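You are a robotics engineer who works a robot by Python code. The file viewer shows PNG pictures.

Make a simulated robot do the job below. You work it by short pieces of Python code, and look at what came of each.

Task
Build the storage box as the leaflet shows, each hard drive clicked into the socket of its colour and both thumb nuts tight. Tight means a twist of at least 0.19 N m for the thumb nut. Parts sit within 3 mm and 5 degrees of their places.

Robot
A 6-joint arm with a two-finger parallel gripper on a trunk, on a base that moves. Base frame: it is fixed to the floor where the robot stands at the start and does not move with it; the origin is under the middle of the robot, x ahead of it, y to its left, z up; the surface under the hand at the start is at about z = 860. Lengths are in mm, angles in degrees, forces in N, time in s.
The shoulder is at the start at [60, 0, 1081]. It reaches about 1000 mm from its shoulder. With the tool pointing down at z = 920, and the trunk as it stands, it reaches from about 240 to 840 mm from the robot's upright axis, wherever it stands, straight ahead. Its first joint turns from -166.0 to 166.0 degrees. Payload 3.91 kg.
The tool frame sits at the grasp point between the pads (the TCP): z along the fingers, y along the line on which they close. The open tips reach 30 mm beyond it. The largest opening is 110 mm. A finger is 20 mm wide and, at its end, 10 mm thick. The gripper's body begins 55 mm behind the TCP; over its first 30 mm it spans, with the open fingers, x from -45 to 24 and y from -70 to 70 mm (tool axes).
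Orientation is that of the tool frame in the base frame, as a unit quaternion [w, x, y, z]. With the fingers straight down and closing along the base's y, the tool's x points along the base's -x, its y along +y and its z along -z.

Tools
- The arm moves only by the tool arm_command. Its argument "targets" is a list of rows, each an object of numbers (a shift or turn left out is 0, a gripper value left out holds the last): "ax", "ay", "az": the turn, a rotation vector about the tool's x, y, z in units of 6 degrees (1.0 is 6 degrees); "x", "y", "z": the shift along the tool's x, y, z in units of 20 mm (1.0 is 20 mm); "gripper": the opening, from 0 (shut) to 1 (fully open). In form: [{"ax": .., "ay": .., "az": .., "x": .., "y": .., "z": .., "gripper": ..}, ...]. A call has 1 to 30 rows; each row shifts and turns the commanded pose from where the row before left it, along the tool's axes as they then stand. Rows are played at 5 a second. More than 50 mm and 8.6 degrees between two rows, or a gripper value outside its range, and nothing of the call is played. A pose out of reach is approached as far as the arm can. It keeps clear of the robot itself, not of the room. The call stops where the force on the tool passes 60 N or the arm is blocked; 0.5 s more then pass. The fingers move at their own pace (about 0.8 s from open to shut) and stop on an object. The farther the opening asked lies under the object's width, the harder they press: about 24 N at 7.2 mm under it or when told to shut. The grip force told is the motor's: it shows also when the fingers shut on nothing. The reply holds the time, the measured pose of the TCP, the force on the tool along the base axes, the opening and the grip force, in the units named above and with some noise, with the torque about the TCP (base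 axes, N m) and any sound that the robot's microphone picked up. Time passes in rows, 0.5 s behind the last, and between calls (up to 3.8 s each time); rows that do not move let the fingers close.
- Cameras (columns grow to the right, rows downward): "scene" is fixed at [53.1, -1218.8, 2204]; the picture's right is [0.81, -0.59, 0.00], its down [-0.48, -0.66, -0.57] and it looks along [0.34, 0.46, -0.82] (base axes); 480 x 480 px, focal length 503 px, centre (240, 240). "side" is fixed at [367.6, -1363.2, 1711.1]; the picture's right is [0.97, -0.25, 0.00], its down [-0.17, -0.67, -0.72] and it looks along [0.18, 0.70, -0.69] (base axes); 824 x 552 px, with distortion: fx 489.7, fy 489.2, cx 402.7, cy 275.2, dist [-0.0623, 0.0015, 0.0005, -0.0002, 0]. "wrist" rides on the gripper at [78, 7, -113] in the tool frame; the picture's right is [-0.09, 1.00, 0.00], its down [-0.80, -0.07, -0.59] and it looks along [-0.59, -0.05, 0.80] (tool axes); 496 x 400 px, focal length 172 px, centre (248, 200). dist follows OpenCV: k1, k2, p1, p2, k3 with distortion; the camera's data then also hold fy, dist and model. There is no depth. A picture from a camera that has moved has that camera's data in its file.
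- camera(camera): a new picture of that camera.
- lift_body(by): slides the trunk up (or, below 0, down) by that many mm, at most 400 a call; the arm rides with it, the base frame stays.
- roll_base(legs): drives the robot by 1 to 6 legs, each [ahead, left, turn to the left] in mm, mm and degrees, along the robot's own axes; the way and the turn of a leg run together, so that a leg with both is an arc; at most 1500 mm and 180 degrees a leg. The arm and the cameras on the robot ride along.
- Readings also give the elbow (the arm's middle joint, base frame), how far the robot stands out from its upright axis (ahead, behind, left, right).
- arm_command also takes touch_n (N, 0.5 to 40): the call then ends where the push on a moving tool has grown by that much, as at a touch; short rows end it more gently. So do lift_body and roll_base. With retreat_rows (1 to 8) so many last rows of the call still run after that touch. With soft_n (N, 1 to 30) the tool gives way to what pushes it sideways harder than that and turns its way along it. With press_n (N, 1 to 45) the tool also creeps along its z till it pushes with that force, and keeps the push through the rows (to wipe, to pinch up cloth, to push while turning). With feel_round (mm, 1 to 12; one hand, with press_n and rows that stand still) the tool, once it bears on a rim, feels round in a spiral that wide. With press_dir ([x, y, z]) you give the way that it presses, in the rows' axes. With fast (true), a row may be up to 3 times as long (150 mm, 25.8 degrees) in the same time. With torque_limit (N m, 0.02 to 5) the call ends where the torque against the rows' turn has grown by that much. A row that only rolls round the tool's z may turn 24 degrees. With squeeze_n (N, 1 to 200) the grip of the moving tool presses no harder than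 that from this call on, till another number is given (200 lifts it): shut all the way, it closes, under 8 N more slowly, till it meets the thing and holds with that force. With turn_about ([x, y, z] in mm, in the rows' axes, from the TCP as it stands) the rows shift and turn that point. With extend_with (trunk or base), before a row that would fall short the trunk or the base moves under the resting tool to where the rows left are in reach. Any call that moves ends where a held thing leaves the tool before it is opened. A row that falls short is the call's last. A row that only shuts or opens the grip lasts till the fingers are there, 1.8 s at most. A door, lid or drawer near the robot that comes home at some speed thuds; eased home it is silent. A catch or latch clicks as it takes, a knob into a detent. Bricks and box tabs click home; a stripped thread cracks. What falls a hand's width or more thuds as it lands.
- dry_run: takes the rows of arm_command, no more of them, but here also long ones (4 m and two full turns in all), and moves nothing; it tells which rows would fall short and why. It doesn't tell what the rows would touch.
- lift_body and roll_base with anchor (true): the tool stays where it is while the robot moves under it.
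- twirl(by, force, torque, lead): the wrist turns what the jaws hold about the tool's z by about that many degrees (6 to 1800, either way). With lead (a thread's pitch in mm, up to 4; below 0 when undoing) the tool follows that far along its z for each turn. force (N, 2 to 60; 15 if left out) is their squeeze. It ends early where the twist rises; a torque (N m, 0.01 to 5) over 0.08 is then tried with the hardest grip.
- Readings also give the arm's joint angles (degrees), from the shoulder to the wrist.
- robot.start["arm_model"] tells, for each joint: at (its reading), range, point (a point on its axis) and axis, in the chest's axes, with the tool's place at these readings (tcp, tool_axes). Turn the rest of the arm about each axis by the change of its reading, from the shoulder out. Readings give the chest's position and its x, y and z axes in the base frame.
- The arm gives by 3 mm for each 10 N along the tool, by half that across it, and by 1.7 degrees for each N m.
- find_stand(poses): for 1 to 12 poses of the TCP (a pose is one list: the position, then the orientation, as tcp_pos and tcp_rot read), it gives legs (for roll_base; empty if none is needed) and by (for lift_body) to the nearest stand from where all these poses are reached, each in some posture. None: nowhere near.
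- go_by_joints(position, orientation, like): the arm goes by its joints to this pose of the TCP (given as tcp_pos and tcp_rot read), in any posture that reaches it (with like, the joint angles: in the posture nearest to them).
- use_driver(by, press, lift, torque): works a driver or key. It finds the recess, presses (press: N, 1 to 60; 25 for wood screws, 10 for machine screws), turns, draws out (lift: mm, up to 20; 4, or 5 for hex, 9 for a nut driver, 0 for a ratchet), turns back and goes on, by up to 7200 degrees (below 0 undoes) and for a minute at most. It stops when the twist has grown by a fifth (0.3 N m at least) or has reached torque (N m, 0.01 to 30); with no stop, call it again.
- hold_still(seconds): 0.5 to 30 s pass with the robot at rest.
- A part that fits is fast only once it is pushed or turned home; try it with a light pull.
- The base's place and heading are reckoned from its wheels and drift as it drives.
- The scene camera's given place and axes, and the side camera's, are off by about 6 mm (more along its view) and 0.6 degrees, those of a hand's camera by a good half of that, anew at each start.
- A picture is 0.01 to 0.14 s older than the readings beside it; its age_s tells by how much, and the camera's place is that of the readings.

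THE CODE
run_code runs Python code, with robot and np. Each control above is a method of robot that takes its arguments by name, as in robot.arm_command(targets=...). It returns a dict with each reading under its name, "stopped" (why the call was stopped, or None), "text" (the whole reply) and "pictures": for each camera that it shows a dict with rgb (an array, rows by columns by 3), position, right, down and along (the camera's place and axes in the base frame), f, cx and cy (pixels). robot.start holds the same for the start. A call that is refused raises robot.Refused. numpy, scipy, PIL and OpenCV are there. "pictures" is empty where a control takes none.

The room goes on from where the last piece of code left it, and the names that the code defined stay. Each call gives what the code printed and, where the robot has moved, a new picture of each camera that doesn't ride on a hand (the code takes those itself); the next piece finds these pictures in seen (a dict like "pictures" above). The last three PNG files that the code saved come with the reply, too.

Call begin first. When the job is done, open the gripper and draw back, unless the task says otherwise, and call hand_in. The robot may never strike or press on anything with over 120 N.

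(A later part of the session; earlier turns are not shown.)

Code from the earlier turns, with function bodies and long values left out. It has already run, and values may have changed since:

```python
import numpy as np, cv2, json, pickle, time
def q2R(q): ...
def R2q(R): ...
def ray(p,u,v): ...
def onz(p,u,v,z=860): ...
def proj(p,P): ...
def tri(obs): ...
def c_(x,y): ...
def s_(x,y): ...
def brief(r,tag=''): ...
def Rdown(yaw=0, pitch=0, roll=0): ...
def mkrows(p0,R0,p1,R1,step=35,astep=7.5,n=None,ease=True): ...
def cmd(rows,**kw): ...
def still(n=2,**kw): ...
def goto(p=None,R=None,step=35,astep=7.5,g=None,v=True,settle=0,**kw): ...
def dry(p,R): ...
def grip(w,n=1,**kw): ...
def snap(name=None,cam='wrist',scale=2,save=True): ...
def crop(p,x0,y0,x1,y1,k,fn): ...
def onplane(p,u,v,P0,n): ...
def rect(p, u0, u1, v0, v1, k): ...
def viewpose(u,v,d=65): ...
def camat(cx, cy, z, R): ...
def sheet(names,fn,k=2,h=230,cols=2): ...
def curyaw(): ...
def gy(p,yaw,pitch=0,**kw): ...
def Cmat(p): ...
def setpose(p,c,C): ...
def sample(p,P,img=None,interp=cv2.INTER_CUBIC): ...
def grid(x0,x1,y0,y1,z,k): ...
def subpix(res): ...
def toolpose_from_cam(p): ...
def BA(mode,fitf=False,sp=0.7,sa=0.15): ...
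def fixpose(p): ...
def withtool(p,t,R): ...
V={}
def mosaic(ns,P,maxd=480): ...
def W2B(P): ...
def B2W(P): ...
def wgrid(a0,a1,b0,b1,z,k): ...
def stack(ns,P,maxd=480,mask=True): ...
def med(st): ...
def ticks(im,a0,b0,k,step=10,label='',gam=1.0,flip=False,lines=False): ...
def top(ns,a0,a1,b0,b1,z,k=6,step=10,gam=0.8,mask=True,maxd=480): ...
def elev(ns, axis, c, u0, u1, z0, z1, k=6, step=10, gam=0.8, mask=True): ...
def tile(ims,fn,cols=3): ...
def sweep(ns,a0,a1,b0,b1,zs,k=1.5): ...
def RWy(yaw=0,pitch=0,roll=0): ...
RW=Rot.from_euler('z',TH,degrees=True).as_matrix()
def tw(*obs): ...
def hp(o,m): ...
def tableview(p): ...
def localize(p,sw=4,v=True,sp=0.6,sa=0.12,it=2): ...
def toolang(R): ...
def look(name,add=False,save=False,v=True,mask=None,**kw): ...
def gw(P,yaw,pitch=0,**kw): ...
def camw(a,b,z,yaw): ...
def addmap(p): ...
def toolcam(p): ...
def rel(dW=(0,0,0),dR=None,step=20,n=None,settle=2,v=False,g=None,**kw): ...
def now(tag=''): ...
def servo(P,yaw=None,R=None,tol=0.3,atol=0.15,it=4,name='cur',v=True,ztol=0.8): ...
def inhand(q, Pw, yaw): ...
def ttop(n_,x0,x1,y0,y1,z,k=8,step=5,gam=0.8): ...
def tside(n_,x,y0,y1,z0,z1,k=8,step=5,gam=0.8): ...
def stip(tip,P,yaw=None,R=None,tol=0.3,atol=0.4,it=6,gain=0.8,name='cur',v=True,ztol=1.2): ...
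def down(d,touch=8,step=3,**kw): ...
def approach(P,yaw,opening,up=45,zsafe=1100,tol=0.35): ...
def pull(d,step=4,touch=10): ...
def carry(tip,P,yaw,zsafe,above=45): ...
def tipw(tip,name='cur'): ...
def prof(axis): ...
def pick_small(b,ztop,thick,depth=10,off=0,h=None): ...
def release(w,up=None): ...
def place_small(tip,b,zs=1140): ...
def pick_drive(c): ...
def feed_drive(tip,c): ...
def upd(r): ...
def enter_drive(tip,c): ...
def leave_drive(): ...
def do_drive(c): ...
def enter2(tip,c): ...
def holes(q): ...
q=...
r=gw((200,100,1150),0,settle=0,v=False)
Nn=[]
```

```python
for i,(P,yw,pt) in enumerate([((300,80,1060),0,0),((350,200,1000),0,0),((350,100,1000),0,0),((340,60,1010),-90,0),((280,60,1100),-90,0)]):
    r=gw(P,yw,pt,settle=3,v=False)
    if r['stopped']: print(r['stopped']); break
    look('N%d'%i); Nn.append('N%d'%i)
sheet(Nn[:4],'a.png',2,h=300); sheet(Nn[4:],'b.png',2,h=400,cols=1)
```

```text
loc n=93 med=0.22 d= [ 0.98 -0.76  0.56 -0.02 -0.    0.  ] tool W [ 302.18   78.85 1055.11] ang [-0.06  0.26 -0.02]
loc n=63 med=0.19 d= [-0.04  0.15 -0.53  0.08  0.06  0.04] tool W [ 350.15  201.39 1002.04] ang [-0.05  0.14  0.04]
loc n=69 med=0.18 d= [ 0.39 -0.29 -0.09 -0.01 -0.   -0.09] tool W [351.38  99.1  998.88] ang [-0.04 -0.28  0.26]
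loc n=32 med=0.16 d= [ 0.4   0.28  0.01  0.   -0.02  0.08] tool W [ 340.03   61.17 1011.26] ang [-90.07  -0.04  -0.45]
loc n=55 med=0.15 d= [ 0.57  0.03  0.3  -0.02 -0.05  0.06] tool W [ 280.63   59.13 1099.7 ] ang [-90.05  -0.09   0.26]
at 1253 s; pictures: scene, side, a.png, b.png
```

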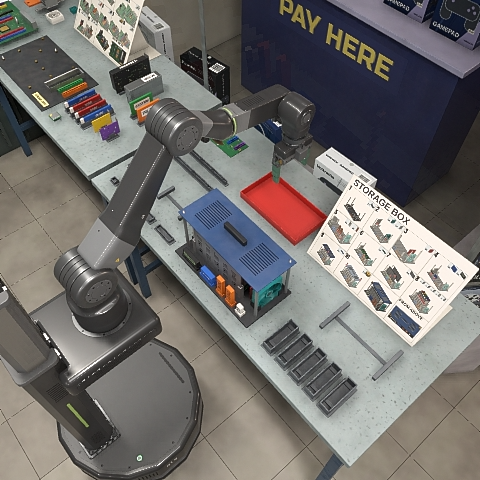

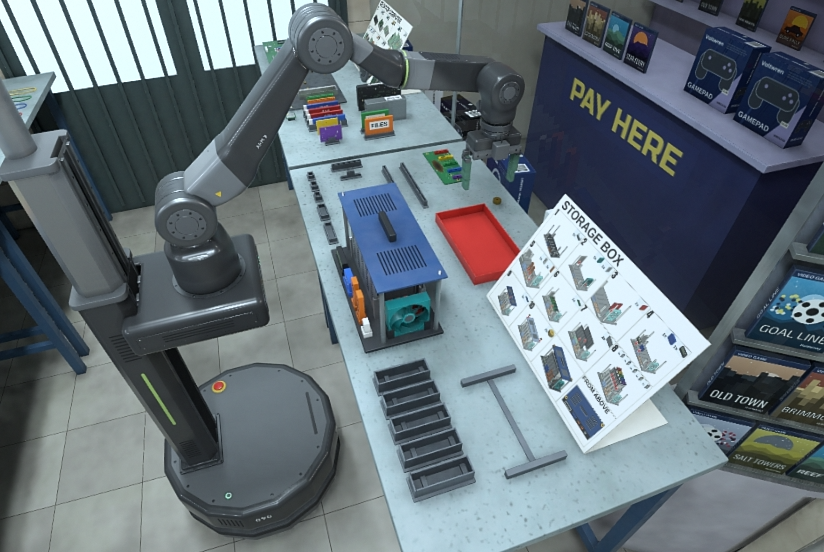

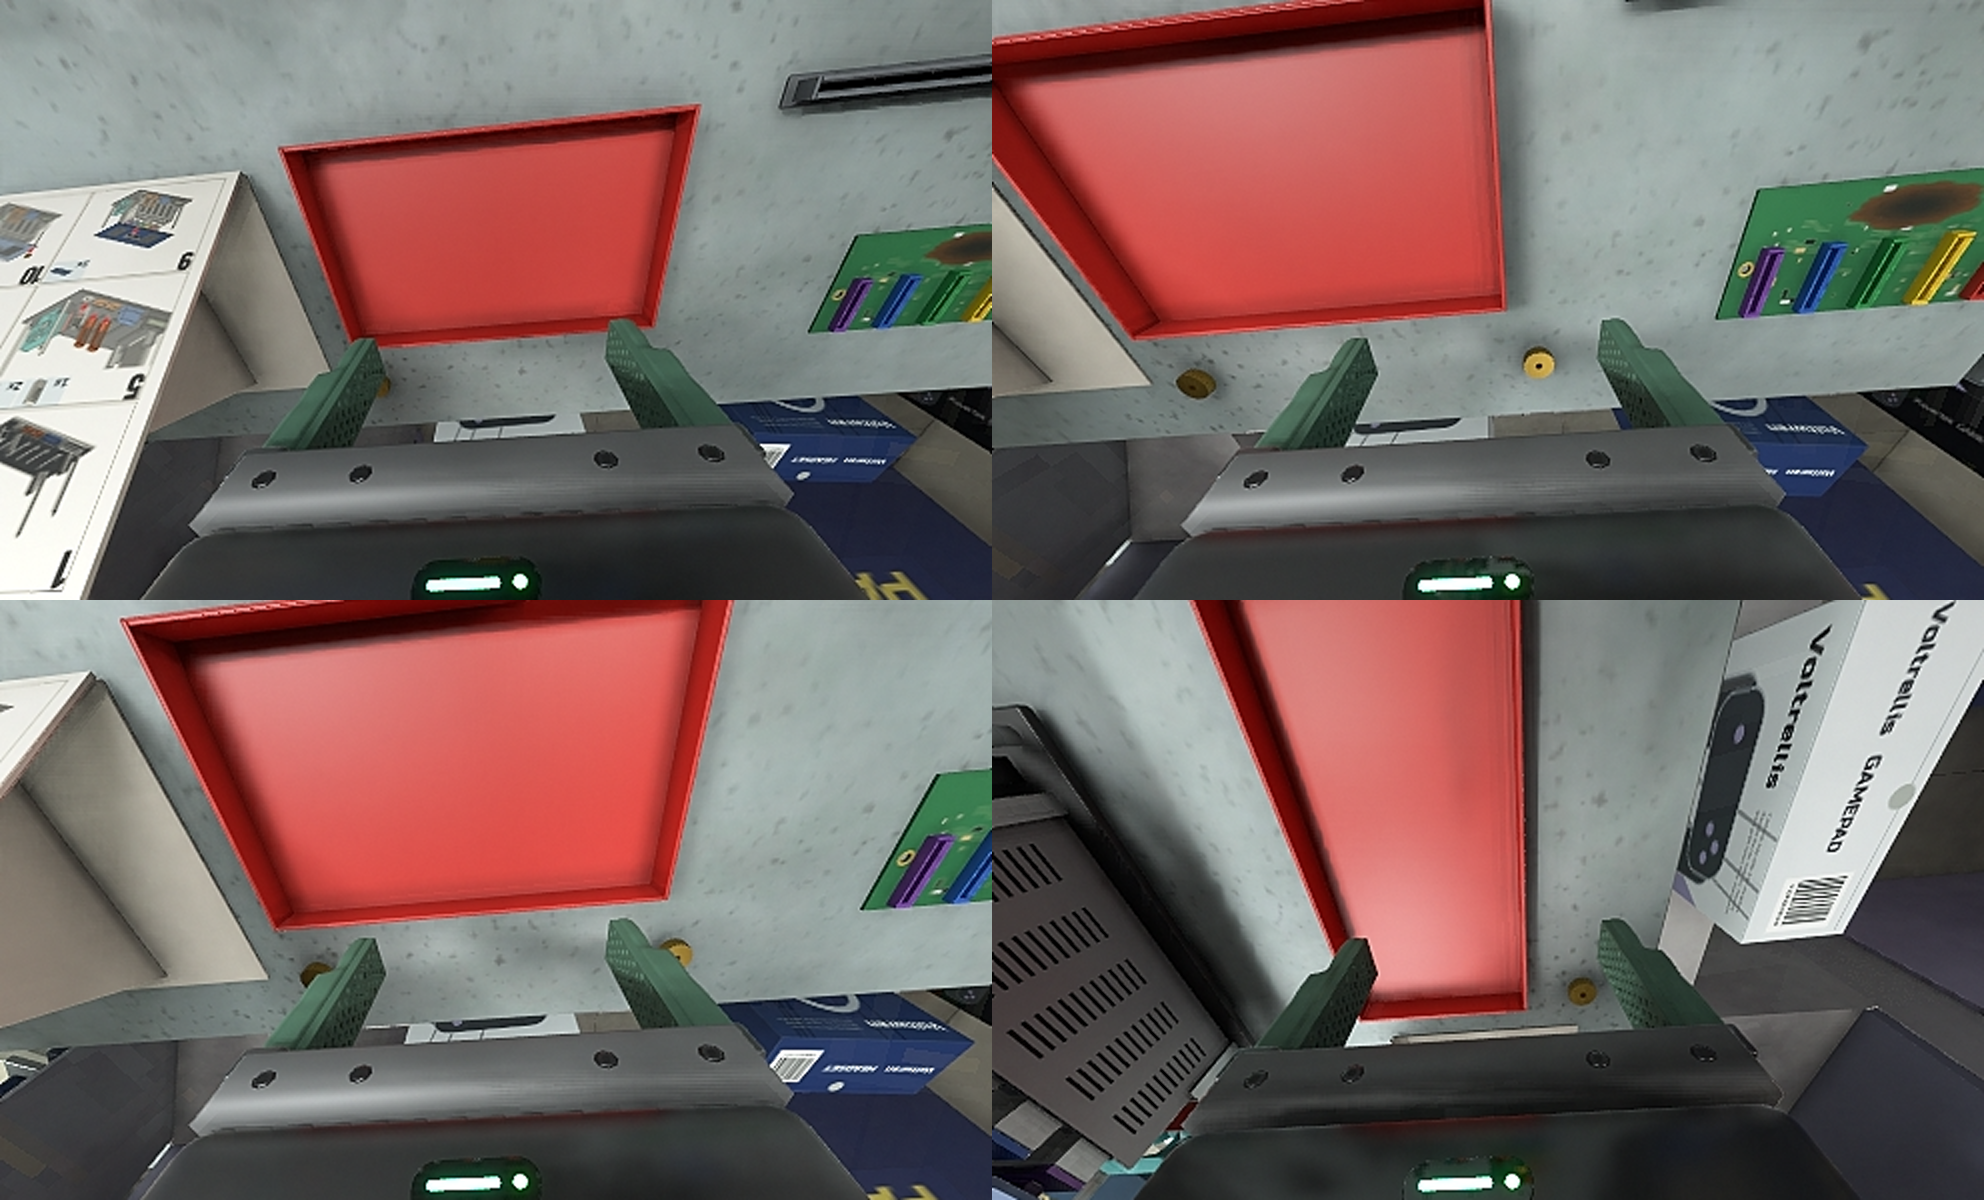

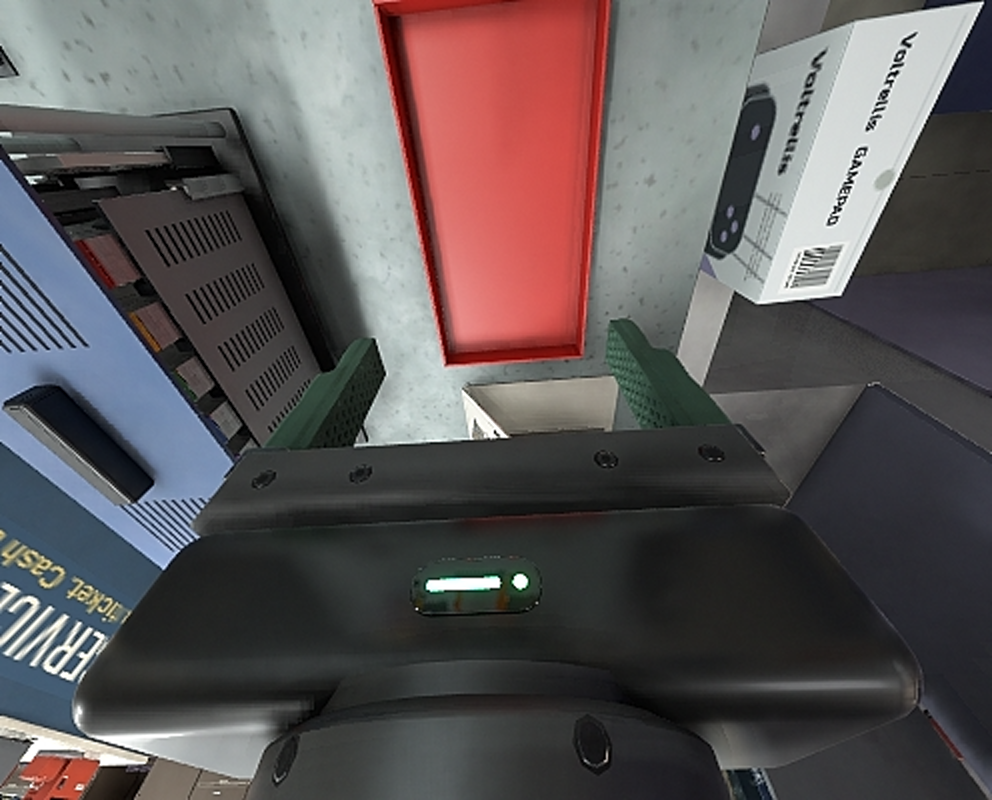

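```python
tile([top(['N0','N1','N2','N3'],190,480,-140,300,859.2,k=3,step=20)],'a.png',1)
print(tw(('N1',1195-992,386),('N3',1582-992,992-600)))
print(tw(('N1',1539-992,365),('N2',678,955-600)))
print('tray corner',tw(('N1',1132-992,339),('N2',273,930-600),('N3',1529-992,1010-600)))
print('tray corner',tw(('N1',1506-992,311),('N2',669,899-600),('N0',655,326)))
print('leaflet base',tw(('N1',1150-992,386),('N2',267,980-600)))
```

```text
(array([417.56, -48.05, 873.88]), [0.19, 0.14])
(array([419.05, 239.24, 875.63]), [0.56, 0.58])
tray corner (array([368.8 , -59.08, 882.33]), [1.21, 0.25, 0.82])
tray corner (array([365.69, 214.88, 890.14]), [0.61, 0.21, 0.61])
leaflet base (array([ 421.15, -100.39,  861.76]), [0.09, 0.09])
at 1253 s; pictures: a.png
```

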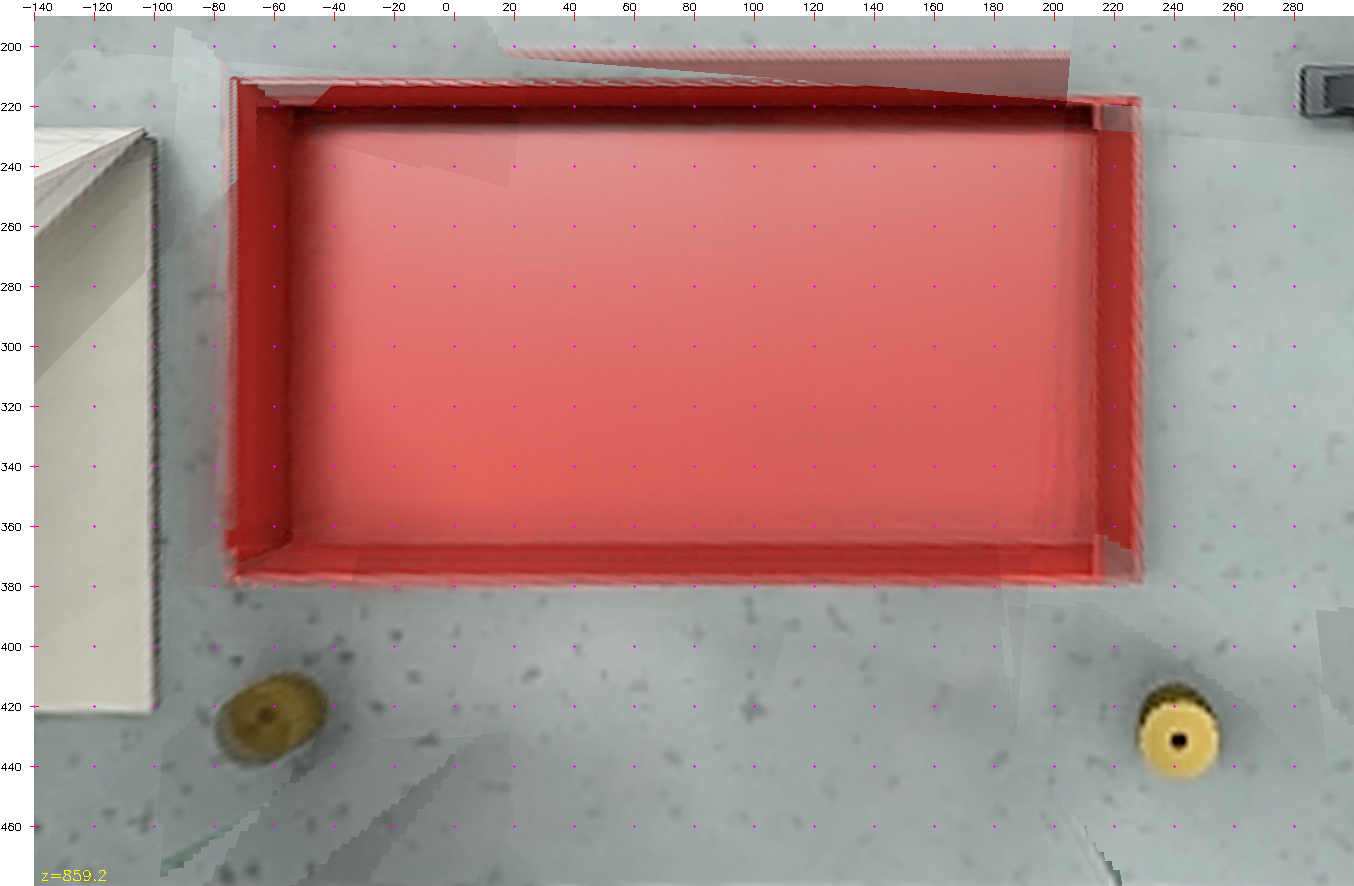

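```python
ftip=np.array([0,0,30.])
def tcp_for(tip,P,yw,pt):
    return np.array(P,float)-RW.T@RWy(yw,pt)@np.array(tip,float)
for P,yw in (((421,239.5,864.5),0),((419,-49.5,864.5),-45),((419,-49.5,864.5),-35)):
    for pt in (10,15,20,25):
        T=tcp_for(ftip,P,yw,pt)
        print(P,yw,pt,T,dry(W2B(T),RWy(yw,pt))[:200])
print(dry(W2B((285,275,892)),RWy(0)))
print(RW.T@RWy(-45,20))
```

```text
(421, 239.5, 864.5) 0 10 [415.79 239.5  894.04] every row is in reach
(421, 239.5, 864.5) 0 15 [413.24 239.5  893.48] every row is in reach
(421, 239.5, 864.5) 0 20 [410.74 239.5  892.69] every row is in reach
(421, 239.5, 864.5) 0 25 [408.32 239.5  891.69] every row is in reach
(419, -49.5, 864.5) -45 10 [415.32 -45.82 894.04] every row is in reach
(419, -49.5, 864.5) -45 15 [413.51 -44.01 893.48] every row is in reach
(419, -49.5, 864.5) -45 20 [411.74 -42.24 892.69] every row is in reach
(419, -49.5, 864.5) -45 25 [410.03 -40.53 891.69] every row is in reach
(419, -49.5, 864.5) -35 10 [414.73 -46.51 894.04] every row is in reach
(419, -49.5, 864.5) -35 15 [412.64 -45.05 893.48] every row is in reach
(419, -49.5, 864.5) -35 20 [410.6  -43.61 892.69] every row is in reach
(419, -49.5, 864.5) -35 25 [408.61 -42.23 891.69] every row is in reach
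every row is in reach
[[-0.66  0.71  0.24]
 [ 0.66  0.71 -0.24]
 [-0.34  0.   -0.94]]
at 1253 s; pictures: scene, side
```

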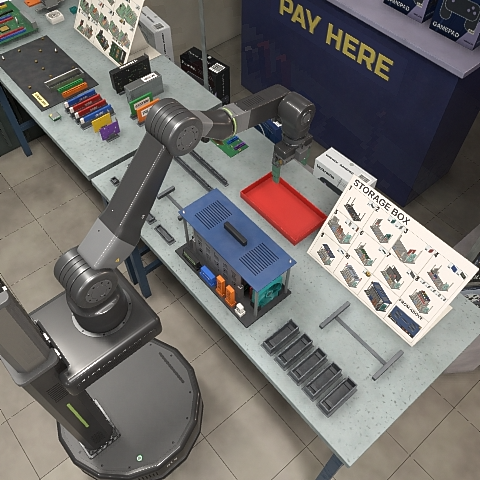

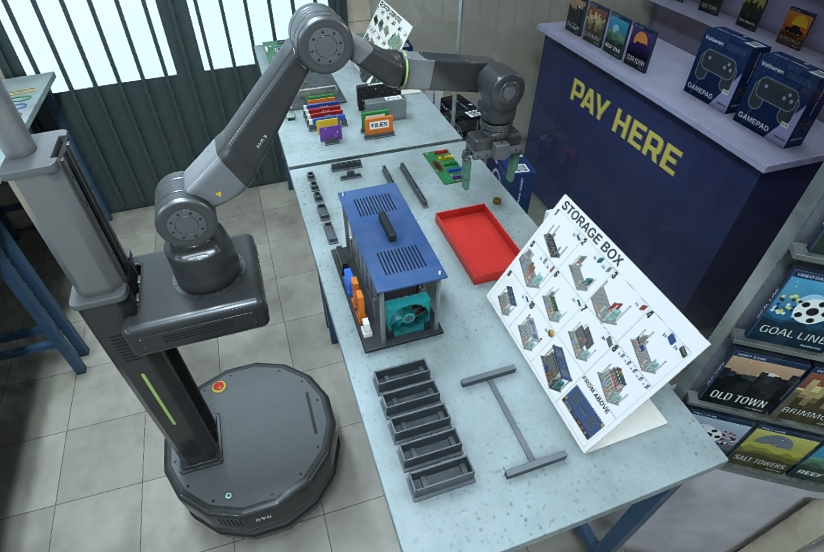

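```python
grip(50,1)
r=gw((330,200,1050),0,15,settle=0,v=False)
r=gw(tcp_for(ftip,(385,239.5,915),0,15),0,15,settle=3,v=False); look('M0')
r=gw(tcp_for(ftip,(415,239.5,895),0,15),0,15,settle=3); q=look('M1'); print(r['text'])
ims=[top([n_],400,440,220,260,z,k=10,step=5,mask=False) for z in (859.2,874) for n_ in ('N1','M0','M1')]
tile(ims,'a.png',3); sheet(['M0','M1'],'b.png',2,h=260)
```

```text
grip t 1254.0 p [796.2, -468.7, 1099.7] yaw -86.3 z [-0.004, 0.004, -1.0] F [0.3, 0.3, 0.5] T [-0.01, 0.03, 0.0] w 50.2 gf 0.2 | mean force: [-0.04, -0.06, 0.08] ; joints allow a turn about the tool's z of: [80.0, -260.0]
loc n=54 med=0.29 d= [ 0.59 -0.8   0.04  0.    0.    0.08] tool W [377.8  240.3  944.54] ang [ 0.03 15.2  -0.07]
 t 1260.4 p [910.4, -281.9, 923.0] yaw 3.8 z [0.253, 0.02, -0.967] F [-0.3, -0.2, 0.4] T [-0.05, 0.01, -0.05] w 50.2 gf 0.1 | mean force: [-0.09, 0.0, -0.03] ; joints allow a turn about the tool's z of: [150.0, -190.0]
loc n=45 med=0.34 d= [-0.58 -1.16  0.17  0.04 -0.05 -0.01] tool W [407.74 238.4  922.83] ang [-0.07 14.8   0.18]
clock: 1260.4
tcp_pos: [910.4, -281.9, 923.0]
tcp_rot: [0.128, -0.033, 0.991, 0.006]
wrist_force: [-0.3, -0.2, 0.4]
mean force: [-0.09, 0.0, -0.03]
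torque: [-0.05, 0.01, -0.05]
grip_width: 50.2
gripper_force: 0.1
joint angles: [-14.9, 78.0, 0.0, 26.9, -4.3, 60.7, 17.1]
elbow: [515.6, -337.1, 1261.2]
joints allow a turn about the tool's z of: [150.0, -190.0]
trunk travel left (down, up): [-536.0, 4.0]
robot x, y, heading: [72.6, -477.2, 4.3]
stands out: [882.0, 280.0, 280.0, 280.0]
chest position: [70.9, -476.5, 1121.4]
chest axes: [[0.9971, 0.076, -0.0023], [-0.076, 0.9971, -0.0006], [0.0023, 0.0008, 1.0]]
at 1260 s; pictures: scene, side, a.png, b.png
```

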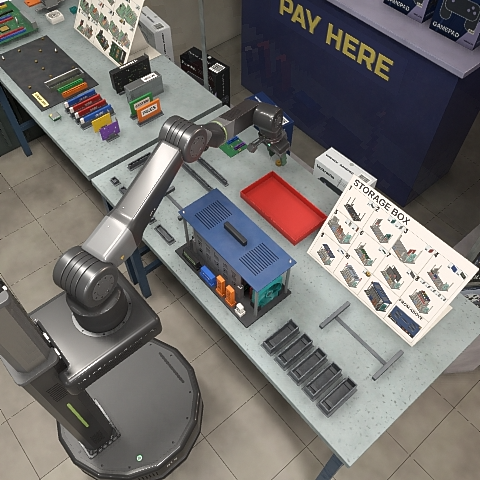

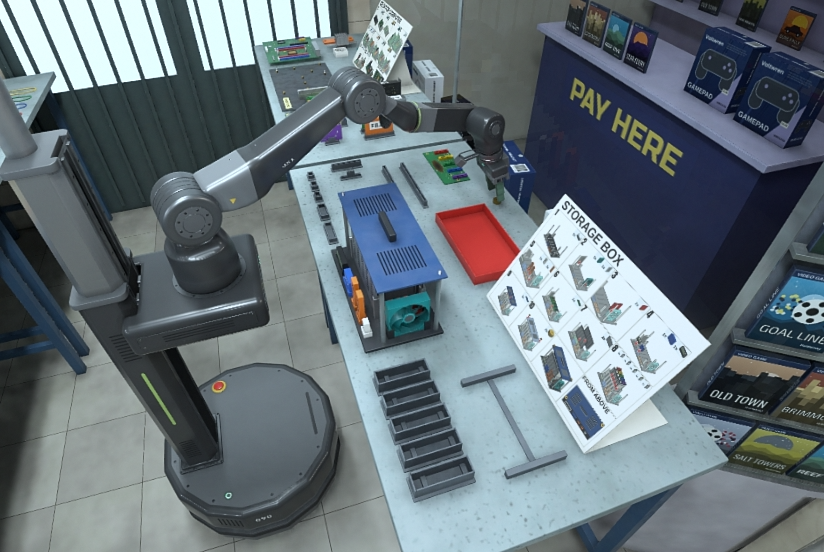

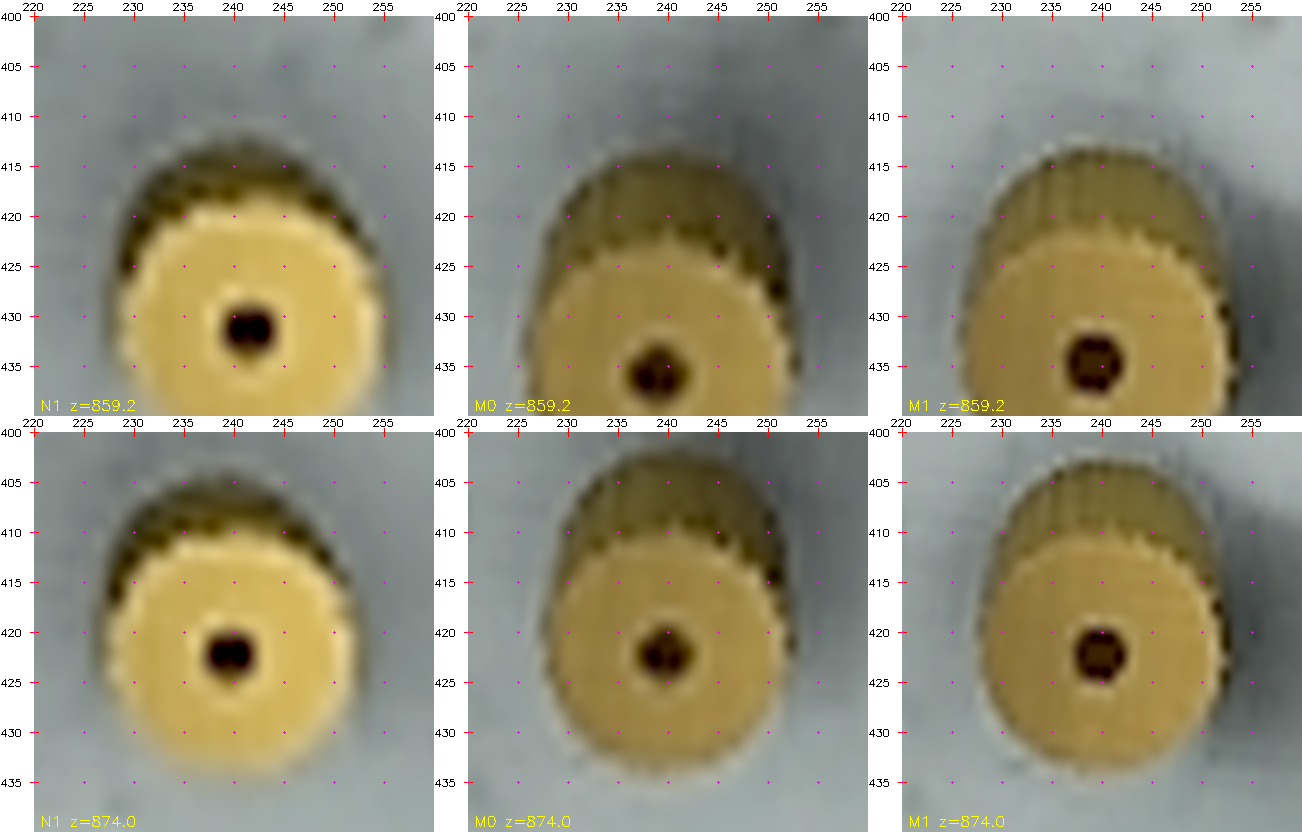

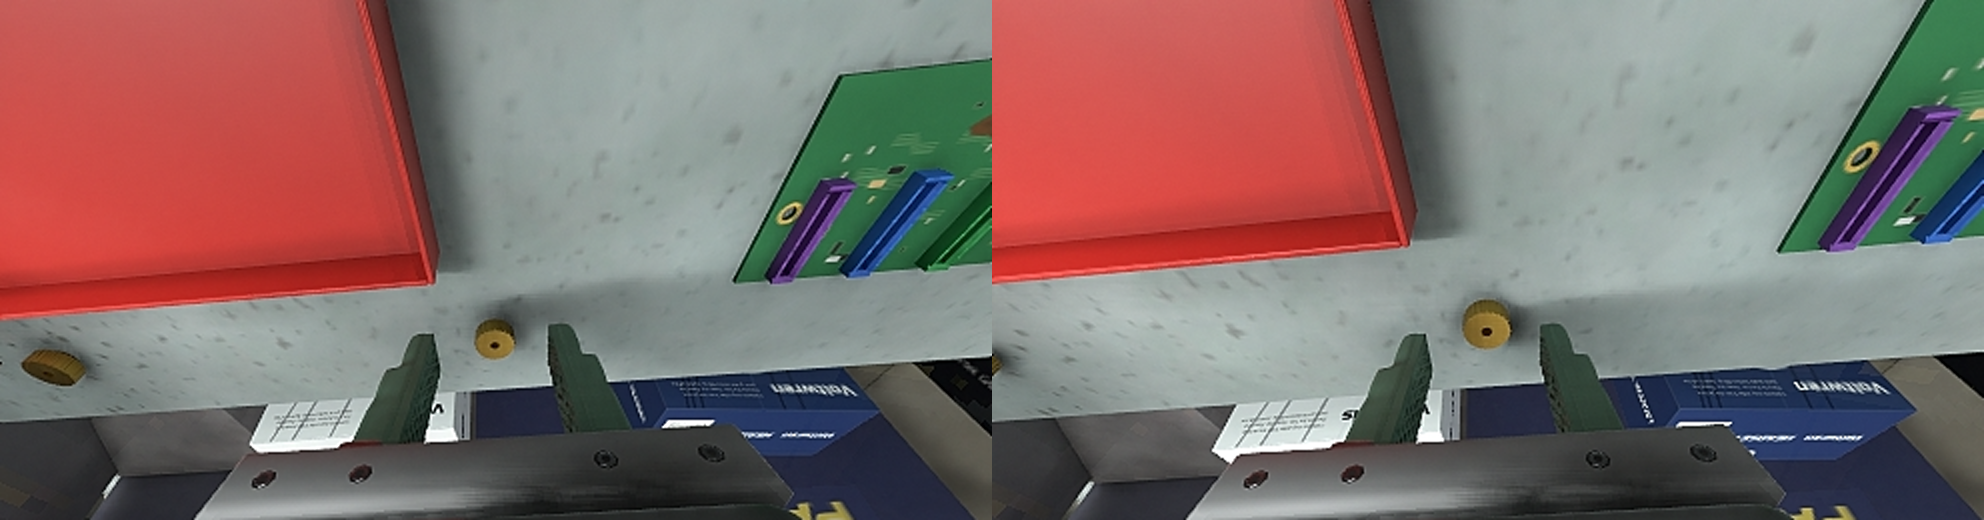

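```python
grip(40,1)
q=stip(ftip,[423.3,239.8,882],R=RWy(0,15),tol=0.6,atol=0.6,it=4)
z=B2W(q['t']+q['Rt']@ftip)[2]
r=down(z-864.2,touch=4,step=2); t=tipw(ftip)
if not r['stopped']:
    grip(0,2); q=look('g'); now()
    nB=inhand(q,[422.2,239.8,874],0)[0]; print(nB)
    r=pull(20,step=4,touch=6); look('g2',v=False)
    sheet(['g','g2'],'b.png',2,h=260)
```

```text
grip t 1261.2 p [910.8, -282.0, 922.8] yaw 3.9 z [0.252, 0.019, -0.968] F [0.2, 0.5, 0.0] T [0.01, -0.01, 0.01] w 40.0 gf 0.0 | mean force: [0.08, 0.1, -0.11] ; joints allow a turn about the tool's z of: [150.0, -190.0]
 stip n=45 e [  7.5    1.56 -11.79] ea [-0.14 -0.28 -0.01]
 stip n=39 e [ 1.45  0.51 -3.93] ea [-0.12 -0.28  0.03]
 stip n=38 e [ 0.13 -0.09  0.55] ea [-0.1  -0.29  0.06]
down W [415.08 241.7  893.7 ] ang [ 0.11 14.61  0.1 ] F [-0.27  0.42 -0.4 ] T [ 0.01 -0.04  0.  ] w 40.0 gf 0.1
tip [423.64 240.56 863.77] ang [-0.07 14.76  0.12] n 37
grip t 1266.2 p [917.9, -279.6, 893.4] yaw 3.9 z [0.252, 0.019, -0.968] F [0.6, 0.2, 0.7] T [-0.01, 0.03, 0.01] w 23.7 gf 24.0 | mean force: [0.16, 0.02, -0.21] ; joints allow a turn about the tool's z of: [150.0, -190.0]
loc n=37 med=0.38 d= [ 0.75 -1.22 -0.18  0.03 -0.05 -0.14] tool W [416.4  240.42 892.59] ang [-0.09 14.71  0.08]
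 W [415.57 241.57 893.4 ] ang [ 0.11 14.61  0.1 ] F [0.61 0.16 0.7 ] T [-0.01  0.03  0.01] w 23.7 gf 24.0
[-0.89 -0.65 19.46]
pull W [415.28 240.29 914.2 ] ang [ 0.11 14.61  0.1 ] F [ 0.17 -0.41 -1.1 ] T [0.01 0.02 0.01] w 23.7 gf 24.7
at 1268 s; pictures: scene, side, b.png
```

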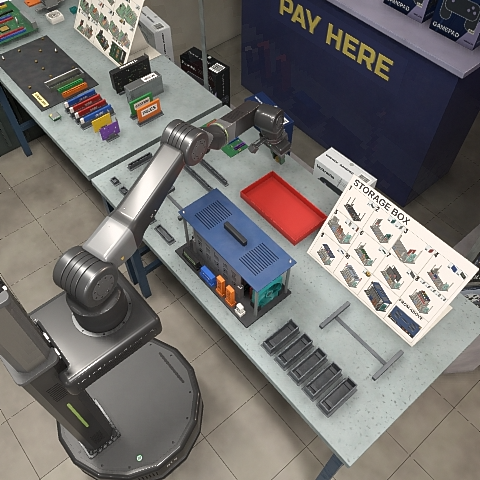

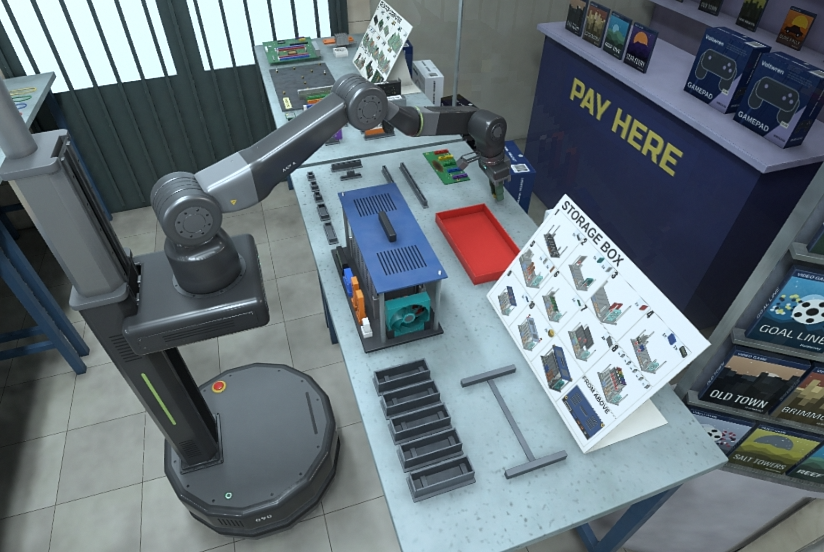

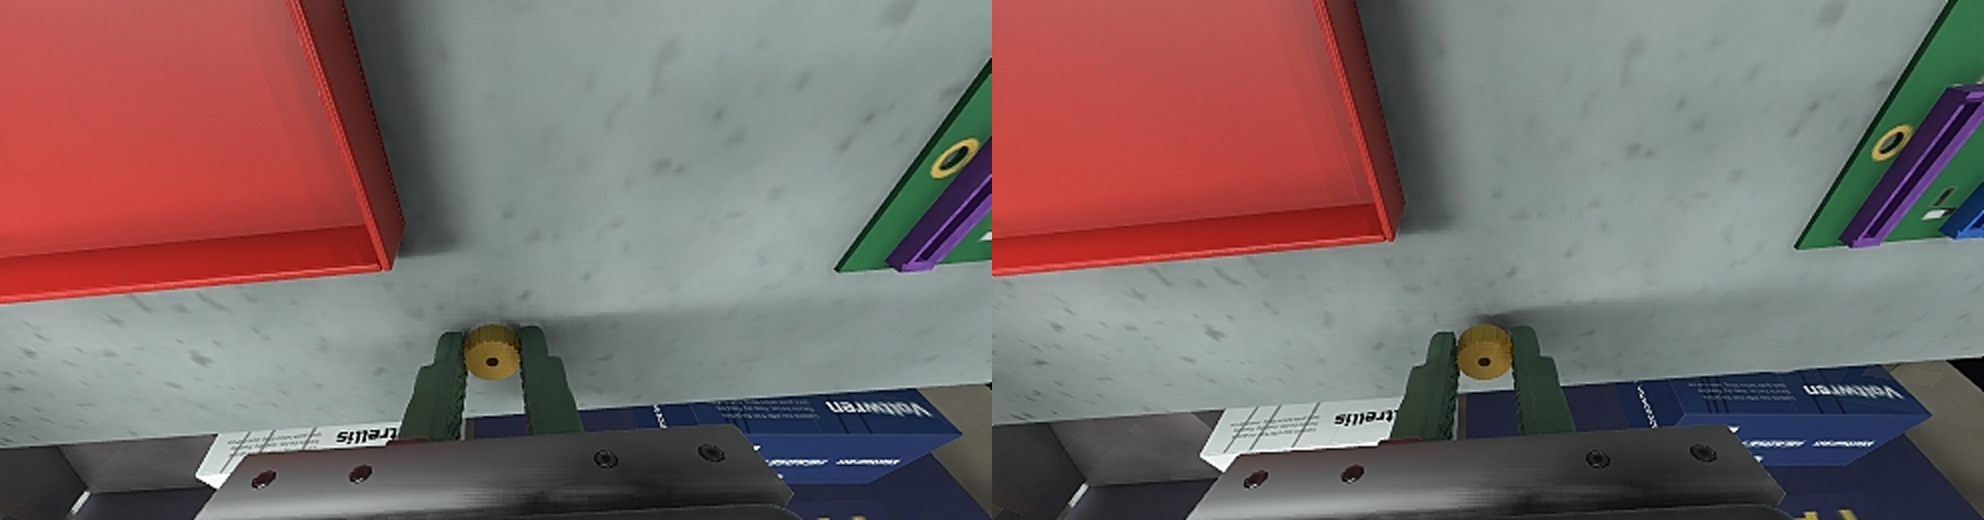

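```python
rel([0,0,20],step=10,settle=0)
r=gw((295,282,915),0,14.8,settle=2,v=False)
q=look('cur'); 
r=down(26,touch=3,step=1.5); q=look('cur'); P=B2W(q['t']+q['Rt']@nB); print('nut top',P)
if r['stopped']:
    r=still(5,press_n=1.5); grip(42,1); r=rel([0,0,30],n=8,touch_n=4,v=True)
    r=gw((P[0],P[1],935),0,0,settle=3); q=look('M2')
    ims=[top(['M2'],P[0]-20,P[0]+20,P[1]-20,P[1]+20,874,k=10,step=5,mask=False)]
    tile(ims,'a.png',1); sheet(['M2'],'b.png',2,h=260,cols=1)
```

```text
loc n=8 med=0.09 d= [ 0.04  0.   -0.15 -0.02  0.01  0.01] tool W [295.74 283.44 913.67] ang [-0.   14.92 -0.02]
 t 1274.4 p [795.5, -246.3, 893.1] yaw 3.8 z [0.257, 0.017, -0.966] F [0.2, 1.1, 0.3] T [-0.03, 0.0, 0.0] w 23.7 gf 23.8 | joints allow a turn about the tool's z of: [140.0, -200.0] ; stopped in row 18: the force on the tool changed by as much as was asked; the commanded pose now lies on the row's line, as far along as the tool got
down W [295.65 282.93 893.1 ] ang [ 0.01 14.95 -0.04] F [0.27 1.08 0.3 ] T [-0.03  0.    0.  ] w 23.7 gf 23.8
localize: only 2
nut top [302.14 282.12 874.15]
grip t 1276.4 p [796.0, -246.3, 892.8] yaw 3.8 z [0.259, 0.024, -0.966] F [-0.2, -0.5, 0.3] T [0.01, -0.02, -0.02] w 42.0 gf 0.1 | mean force: [-0.59, 0.4, 1.09] ; joints allow a turn about the tool's z of: [140.0, -200.0]
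 t 1278.6 p [795.3, -248.2, 922.2] yaw 3.8 z [0.259, 0.024, -0.966] F [-0.6, -0.2, -0.5] T [0.0, -0.04, 0.03] w 42.0 gf 0.0 | mean force: [-0.26, -0.28, 0.18] ; joints allow a turn about the tool's z of: [140.0, -200.0]
 t 1280.3 p [801.6, -245.6, 935.1] yaw 3.8 z [0.002, -0.002, -1.0] F [-0.2, 0.7, -0.3] T [0.0, -0.01, -0.01] w 42.0 gf 0.0 | mean force: [-0.32, 0.18, 0.01] ; joints allow a turn about the tool's z of: [150.0, -190.0]
loc n=10 med=0.18 d= [ 0.35 -0.21 -0.34  0.02 -0.02  0.05] tool W [302.51 283.08 934.73] ang [ 0.06  0.08 -0.1 ]
at 1280 s; pictures: scene, side, a.png, b.png
```

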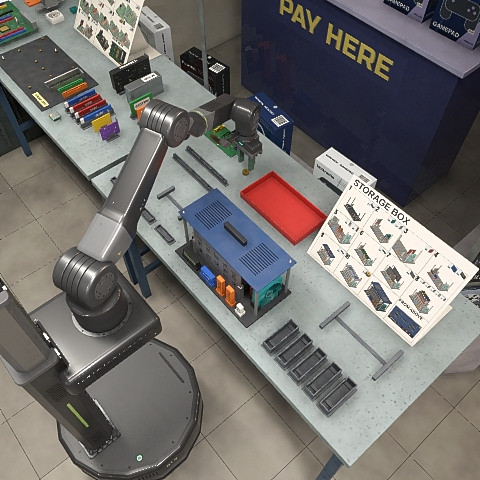

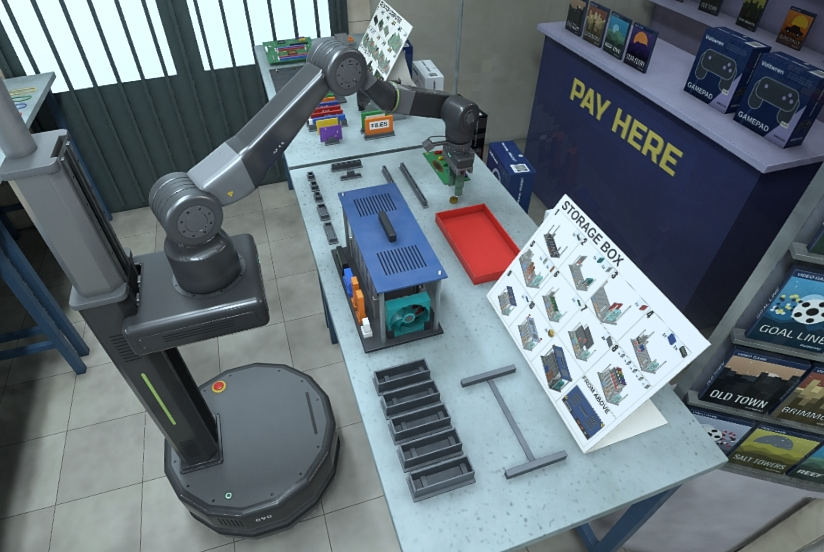

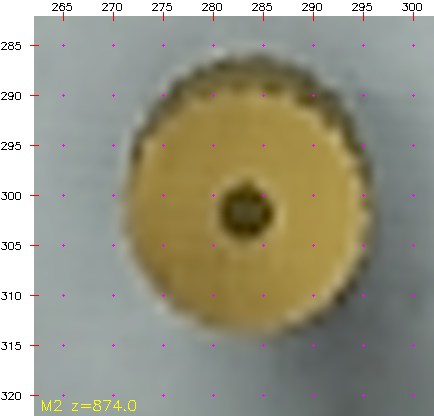

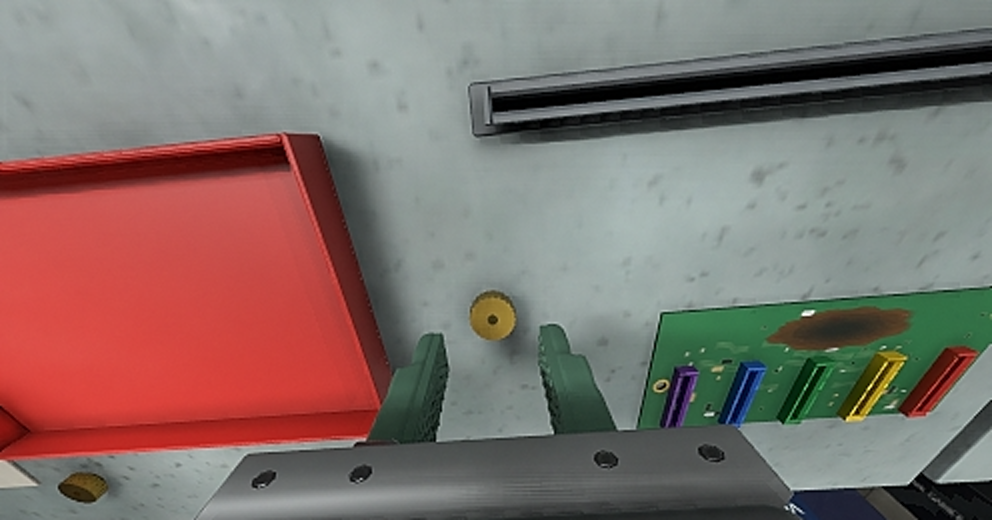

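```python
def nut_tool(name,tz,guess=(0,0)):
    p=toolcam(V[name]); k=10; h=7
    x0,y0=guess[0]-h,guess[1]-h
    im=sample(p,grid(x0,x0+2*h,y0,y0+2*h,tz,k)).astype(float)
    g=im[...,:2].mean(2); g=cv2.GaussianBlur(g,(0,0),2)
    yy,xx=np.mgrid[:g.shape[0],:g.shape[1]]
    gs=cv2.GaussianBlur(g,(0,0),12); gs[(yy-h*k)**2+(xx-h*k)**2>(4*k)**2]=999
    c=np.array(np.unravel_index(gs.argmin(),g.shape),float)
    for _ in range(4):
        rr=np.hypot(yy-c[0],xx-c[1])/k
        bg=np.median(g[(rr>4)&(rr<5.5)]); fg=np.median(g[rr<1.8])
        w=np.clip((bg-g)/(bg-fg)*2-0.5,0,1)*(rr<3.8)
        c=np.array([(w*yy).sum(),(w*xx).sum()])/w.sum()
    G=grid(x0,x0+2*h,y0,y0+2*h,tz,k)
    o=G[0,0,:2]
    return np.array([o[0]+c[0]/k,o[1]+c[1]/k,tz]), 2*np.sqrt(w.sum()/np.pi)/k
r=gw((301.7,283.2,915),-90,settle=3); q=look('M3')
tz=B2W(q['t'])[2]-874
n_,d=nut_tool('M3',tz); print(n_,d,B2W(q['t']+q['Rt']@n_))
tile([ttop('M3',-20,20,-20,20,tz,k=10)],'a.png',1)
```

```text
t 1283.8 p [802.8, -245.0, 915.4] yaw -86.2 z [-0.003, -0.0, -1.0] F [-0.7, 0.2, -0.5] T [0.0, 0.01, -0.03] w 42.0 gf 0.0 | mean force: [-0.09, 0.06, 0.2] ; joints allow a turn about the tool's z of: [60.0, -280.0]
loc n=23 med=0.29 d= [-0.56  0.04 -0.14 -0.03  0.   -0.03] tool W [303.02 284.27 915.01] ang [-89.96  -0.07  -0.02]
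[-1.24 -1.31 41.01] 5.208152126734015 [301.65 283.01 874.  ]
at 1284 s; pictures: scene, side, a.png
```

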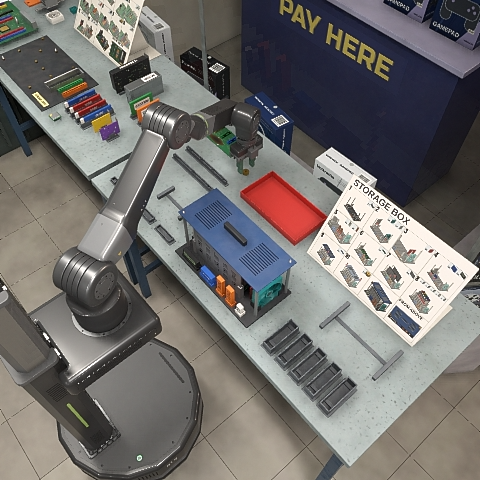

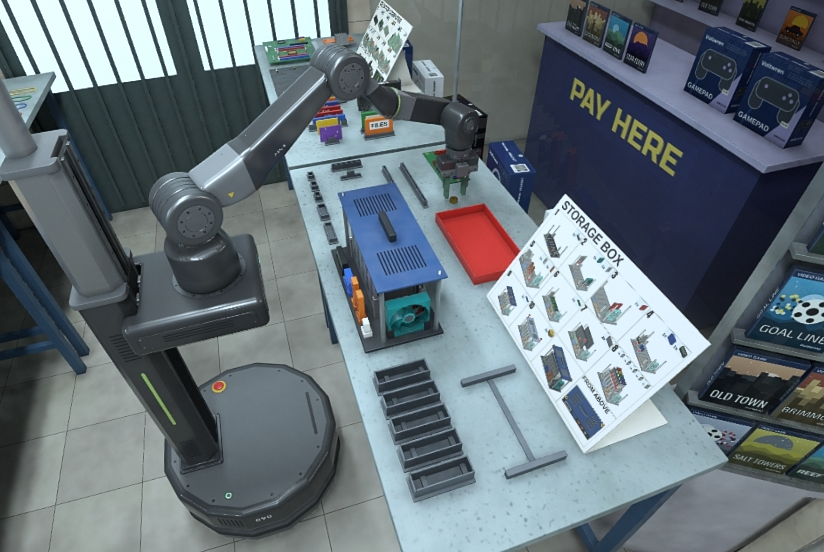

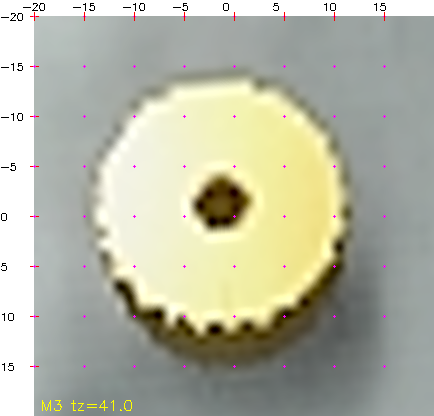

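```python
def nutnow(name='cur',tz=None,guess=(0,0)):
    q=look(name,v=False)
    if tz is None: tz=B2W(q['t'])[2]-874
    n_,d=nut_tool(name,tz,guess); print('nut in tool',n_,'d %.1f'%d,'TCP',B2W(q['t']),'ang',toolang(q['Rt']),q['nloc']); return q,n_
def regrip(P):
    c=B2W(V['cur']['t'])
    r=rel([P[0]-c[0],P[1]-c[1],893-c[2]],n=10,touch_n=4,v=True)
    if r['stopped']: return None
    q,n_=nutnow()
    if np.abs(n_[:2]).max()>0.8:
        e=RW.T@(q['Rt']@np.array([n_[0],n_[1],0])); rel(e*0.8,n=2); q,n_=nutnow()
    grip(0,1,squeeze_n=6); q,n_=nutnow(); grip(36,1)
    r=cmd([{'az':-2.5}]*6+[{}]*2); q,n_=nutnow()
    grip(0,1,squeeze_n=6); r=still(2,squeeze_n=200); q,n_=nutnow('g'); now()
    return n_
look('cur')
nB=regrip((301.7,283.1))
```

```text
loc n=24 med=0.27 d= [-0.51 -0.01 -0.2  -0.04  0.02 -0.03] tool W [303.06 284.22 914.95] ang [-89.96  -0.09  -0.03]
 t 1286.4 p [800.5, -245.3, 892.5] yaw -86.0 z [-0.001, -0.001, -1.0] F [1.0, 0.0, -0.6] T [0.02, 0.0, 0.0] w 42.0 gf 0.0 | mean force: [-0.09, 0.06, 0.18] ; joints allow a turn about the tool's z of: [60.0, -280.0]
nut in tool [ 0.35  0.22 17.8 ] d 5.3 TCP [301.86 282.76 891.8 ] ang [-89.93  -0.14  -0.1 ] 21
grip t 1288.6 p [800.2, -244.9, 892.5] yaw -86.1 z [-0.001, -0.01, -1.0] F [-0.7, 1.4, -0.1] T [0.01, 0.01, -0.01] w 24.4 gf 6.4 | mean force: [0.31, 0.12, 0.06] ; joints allow a turn about the tool's z of: [60.0, -280.0]
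nut in tool [ 0.69  0.11 17.89] d 5.3 TCP [301.58 283.16 891.89] ang [-89.94  -0.07  -0.64] 20
grip t 1289.3 p [800.7, -246.6, 892.0] yaw -86.2 z [0.006, -0.003, -1.0] F [0.6, -0.2, -0.3] T [-0.03, 0.0, 0.0] w 35.7 gf 0.1 | mean force: [-0.04, 0.19, -0.19] ; joints allow a turn about the tool's z of: [60.0, -280.0]
nut in tool [-0.27  0.74 18.99] d 5.6 TCP [301.73 283.17 892.99] ang [-0.22 -0.07 -0.55] 1
grip t 1292.8 p [800.7, -245.5, 892.7] yaw 3.6 z [-0.004, -0.01, -1.0] F [0.2, -0.5, 0.0] T [0.01, 0.01, -0.02] w 24.5 gf 7.3 | mean force: [0.15, -0.11, 0.18] ; joints allow a turn about the tool's z of: [150.0, -190.0]
nut in tool [-0.84 -0.01 18.38] d 5.6 TCP [301.89 283.14 892.38] ang [-0.21 -0.1  -0.31] 2
 W [301.39 283.35 892.7 ] ang [-0.14 -0.13 -0.34] F [-0.13 -0.49 -0.1 ] T [-0.02  0.02  0.  ] w 23.8 gf 22.4
at 1294 s; pictures: scene, side
```

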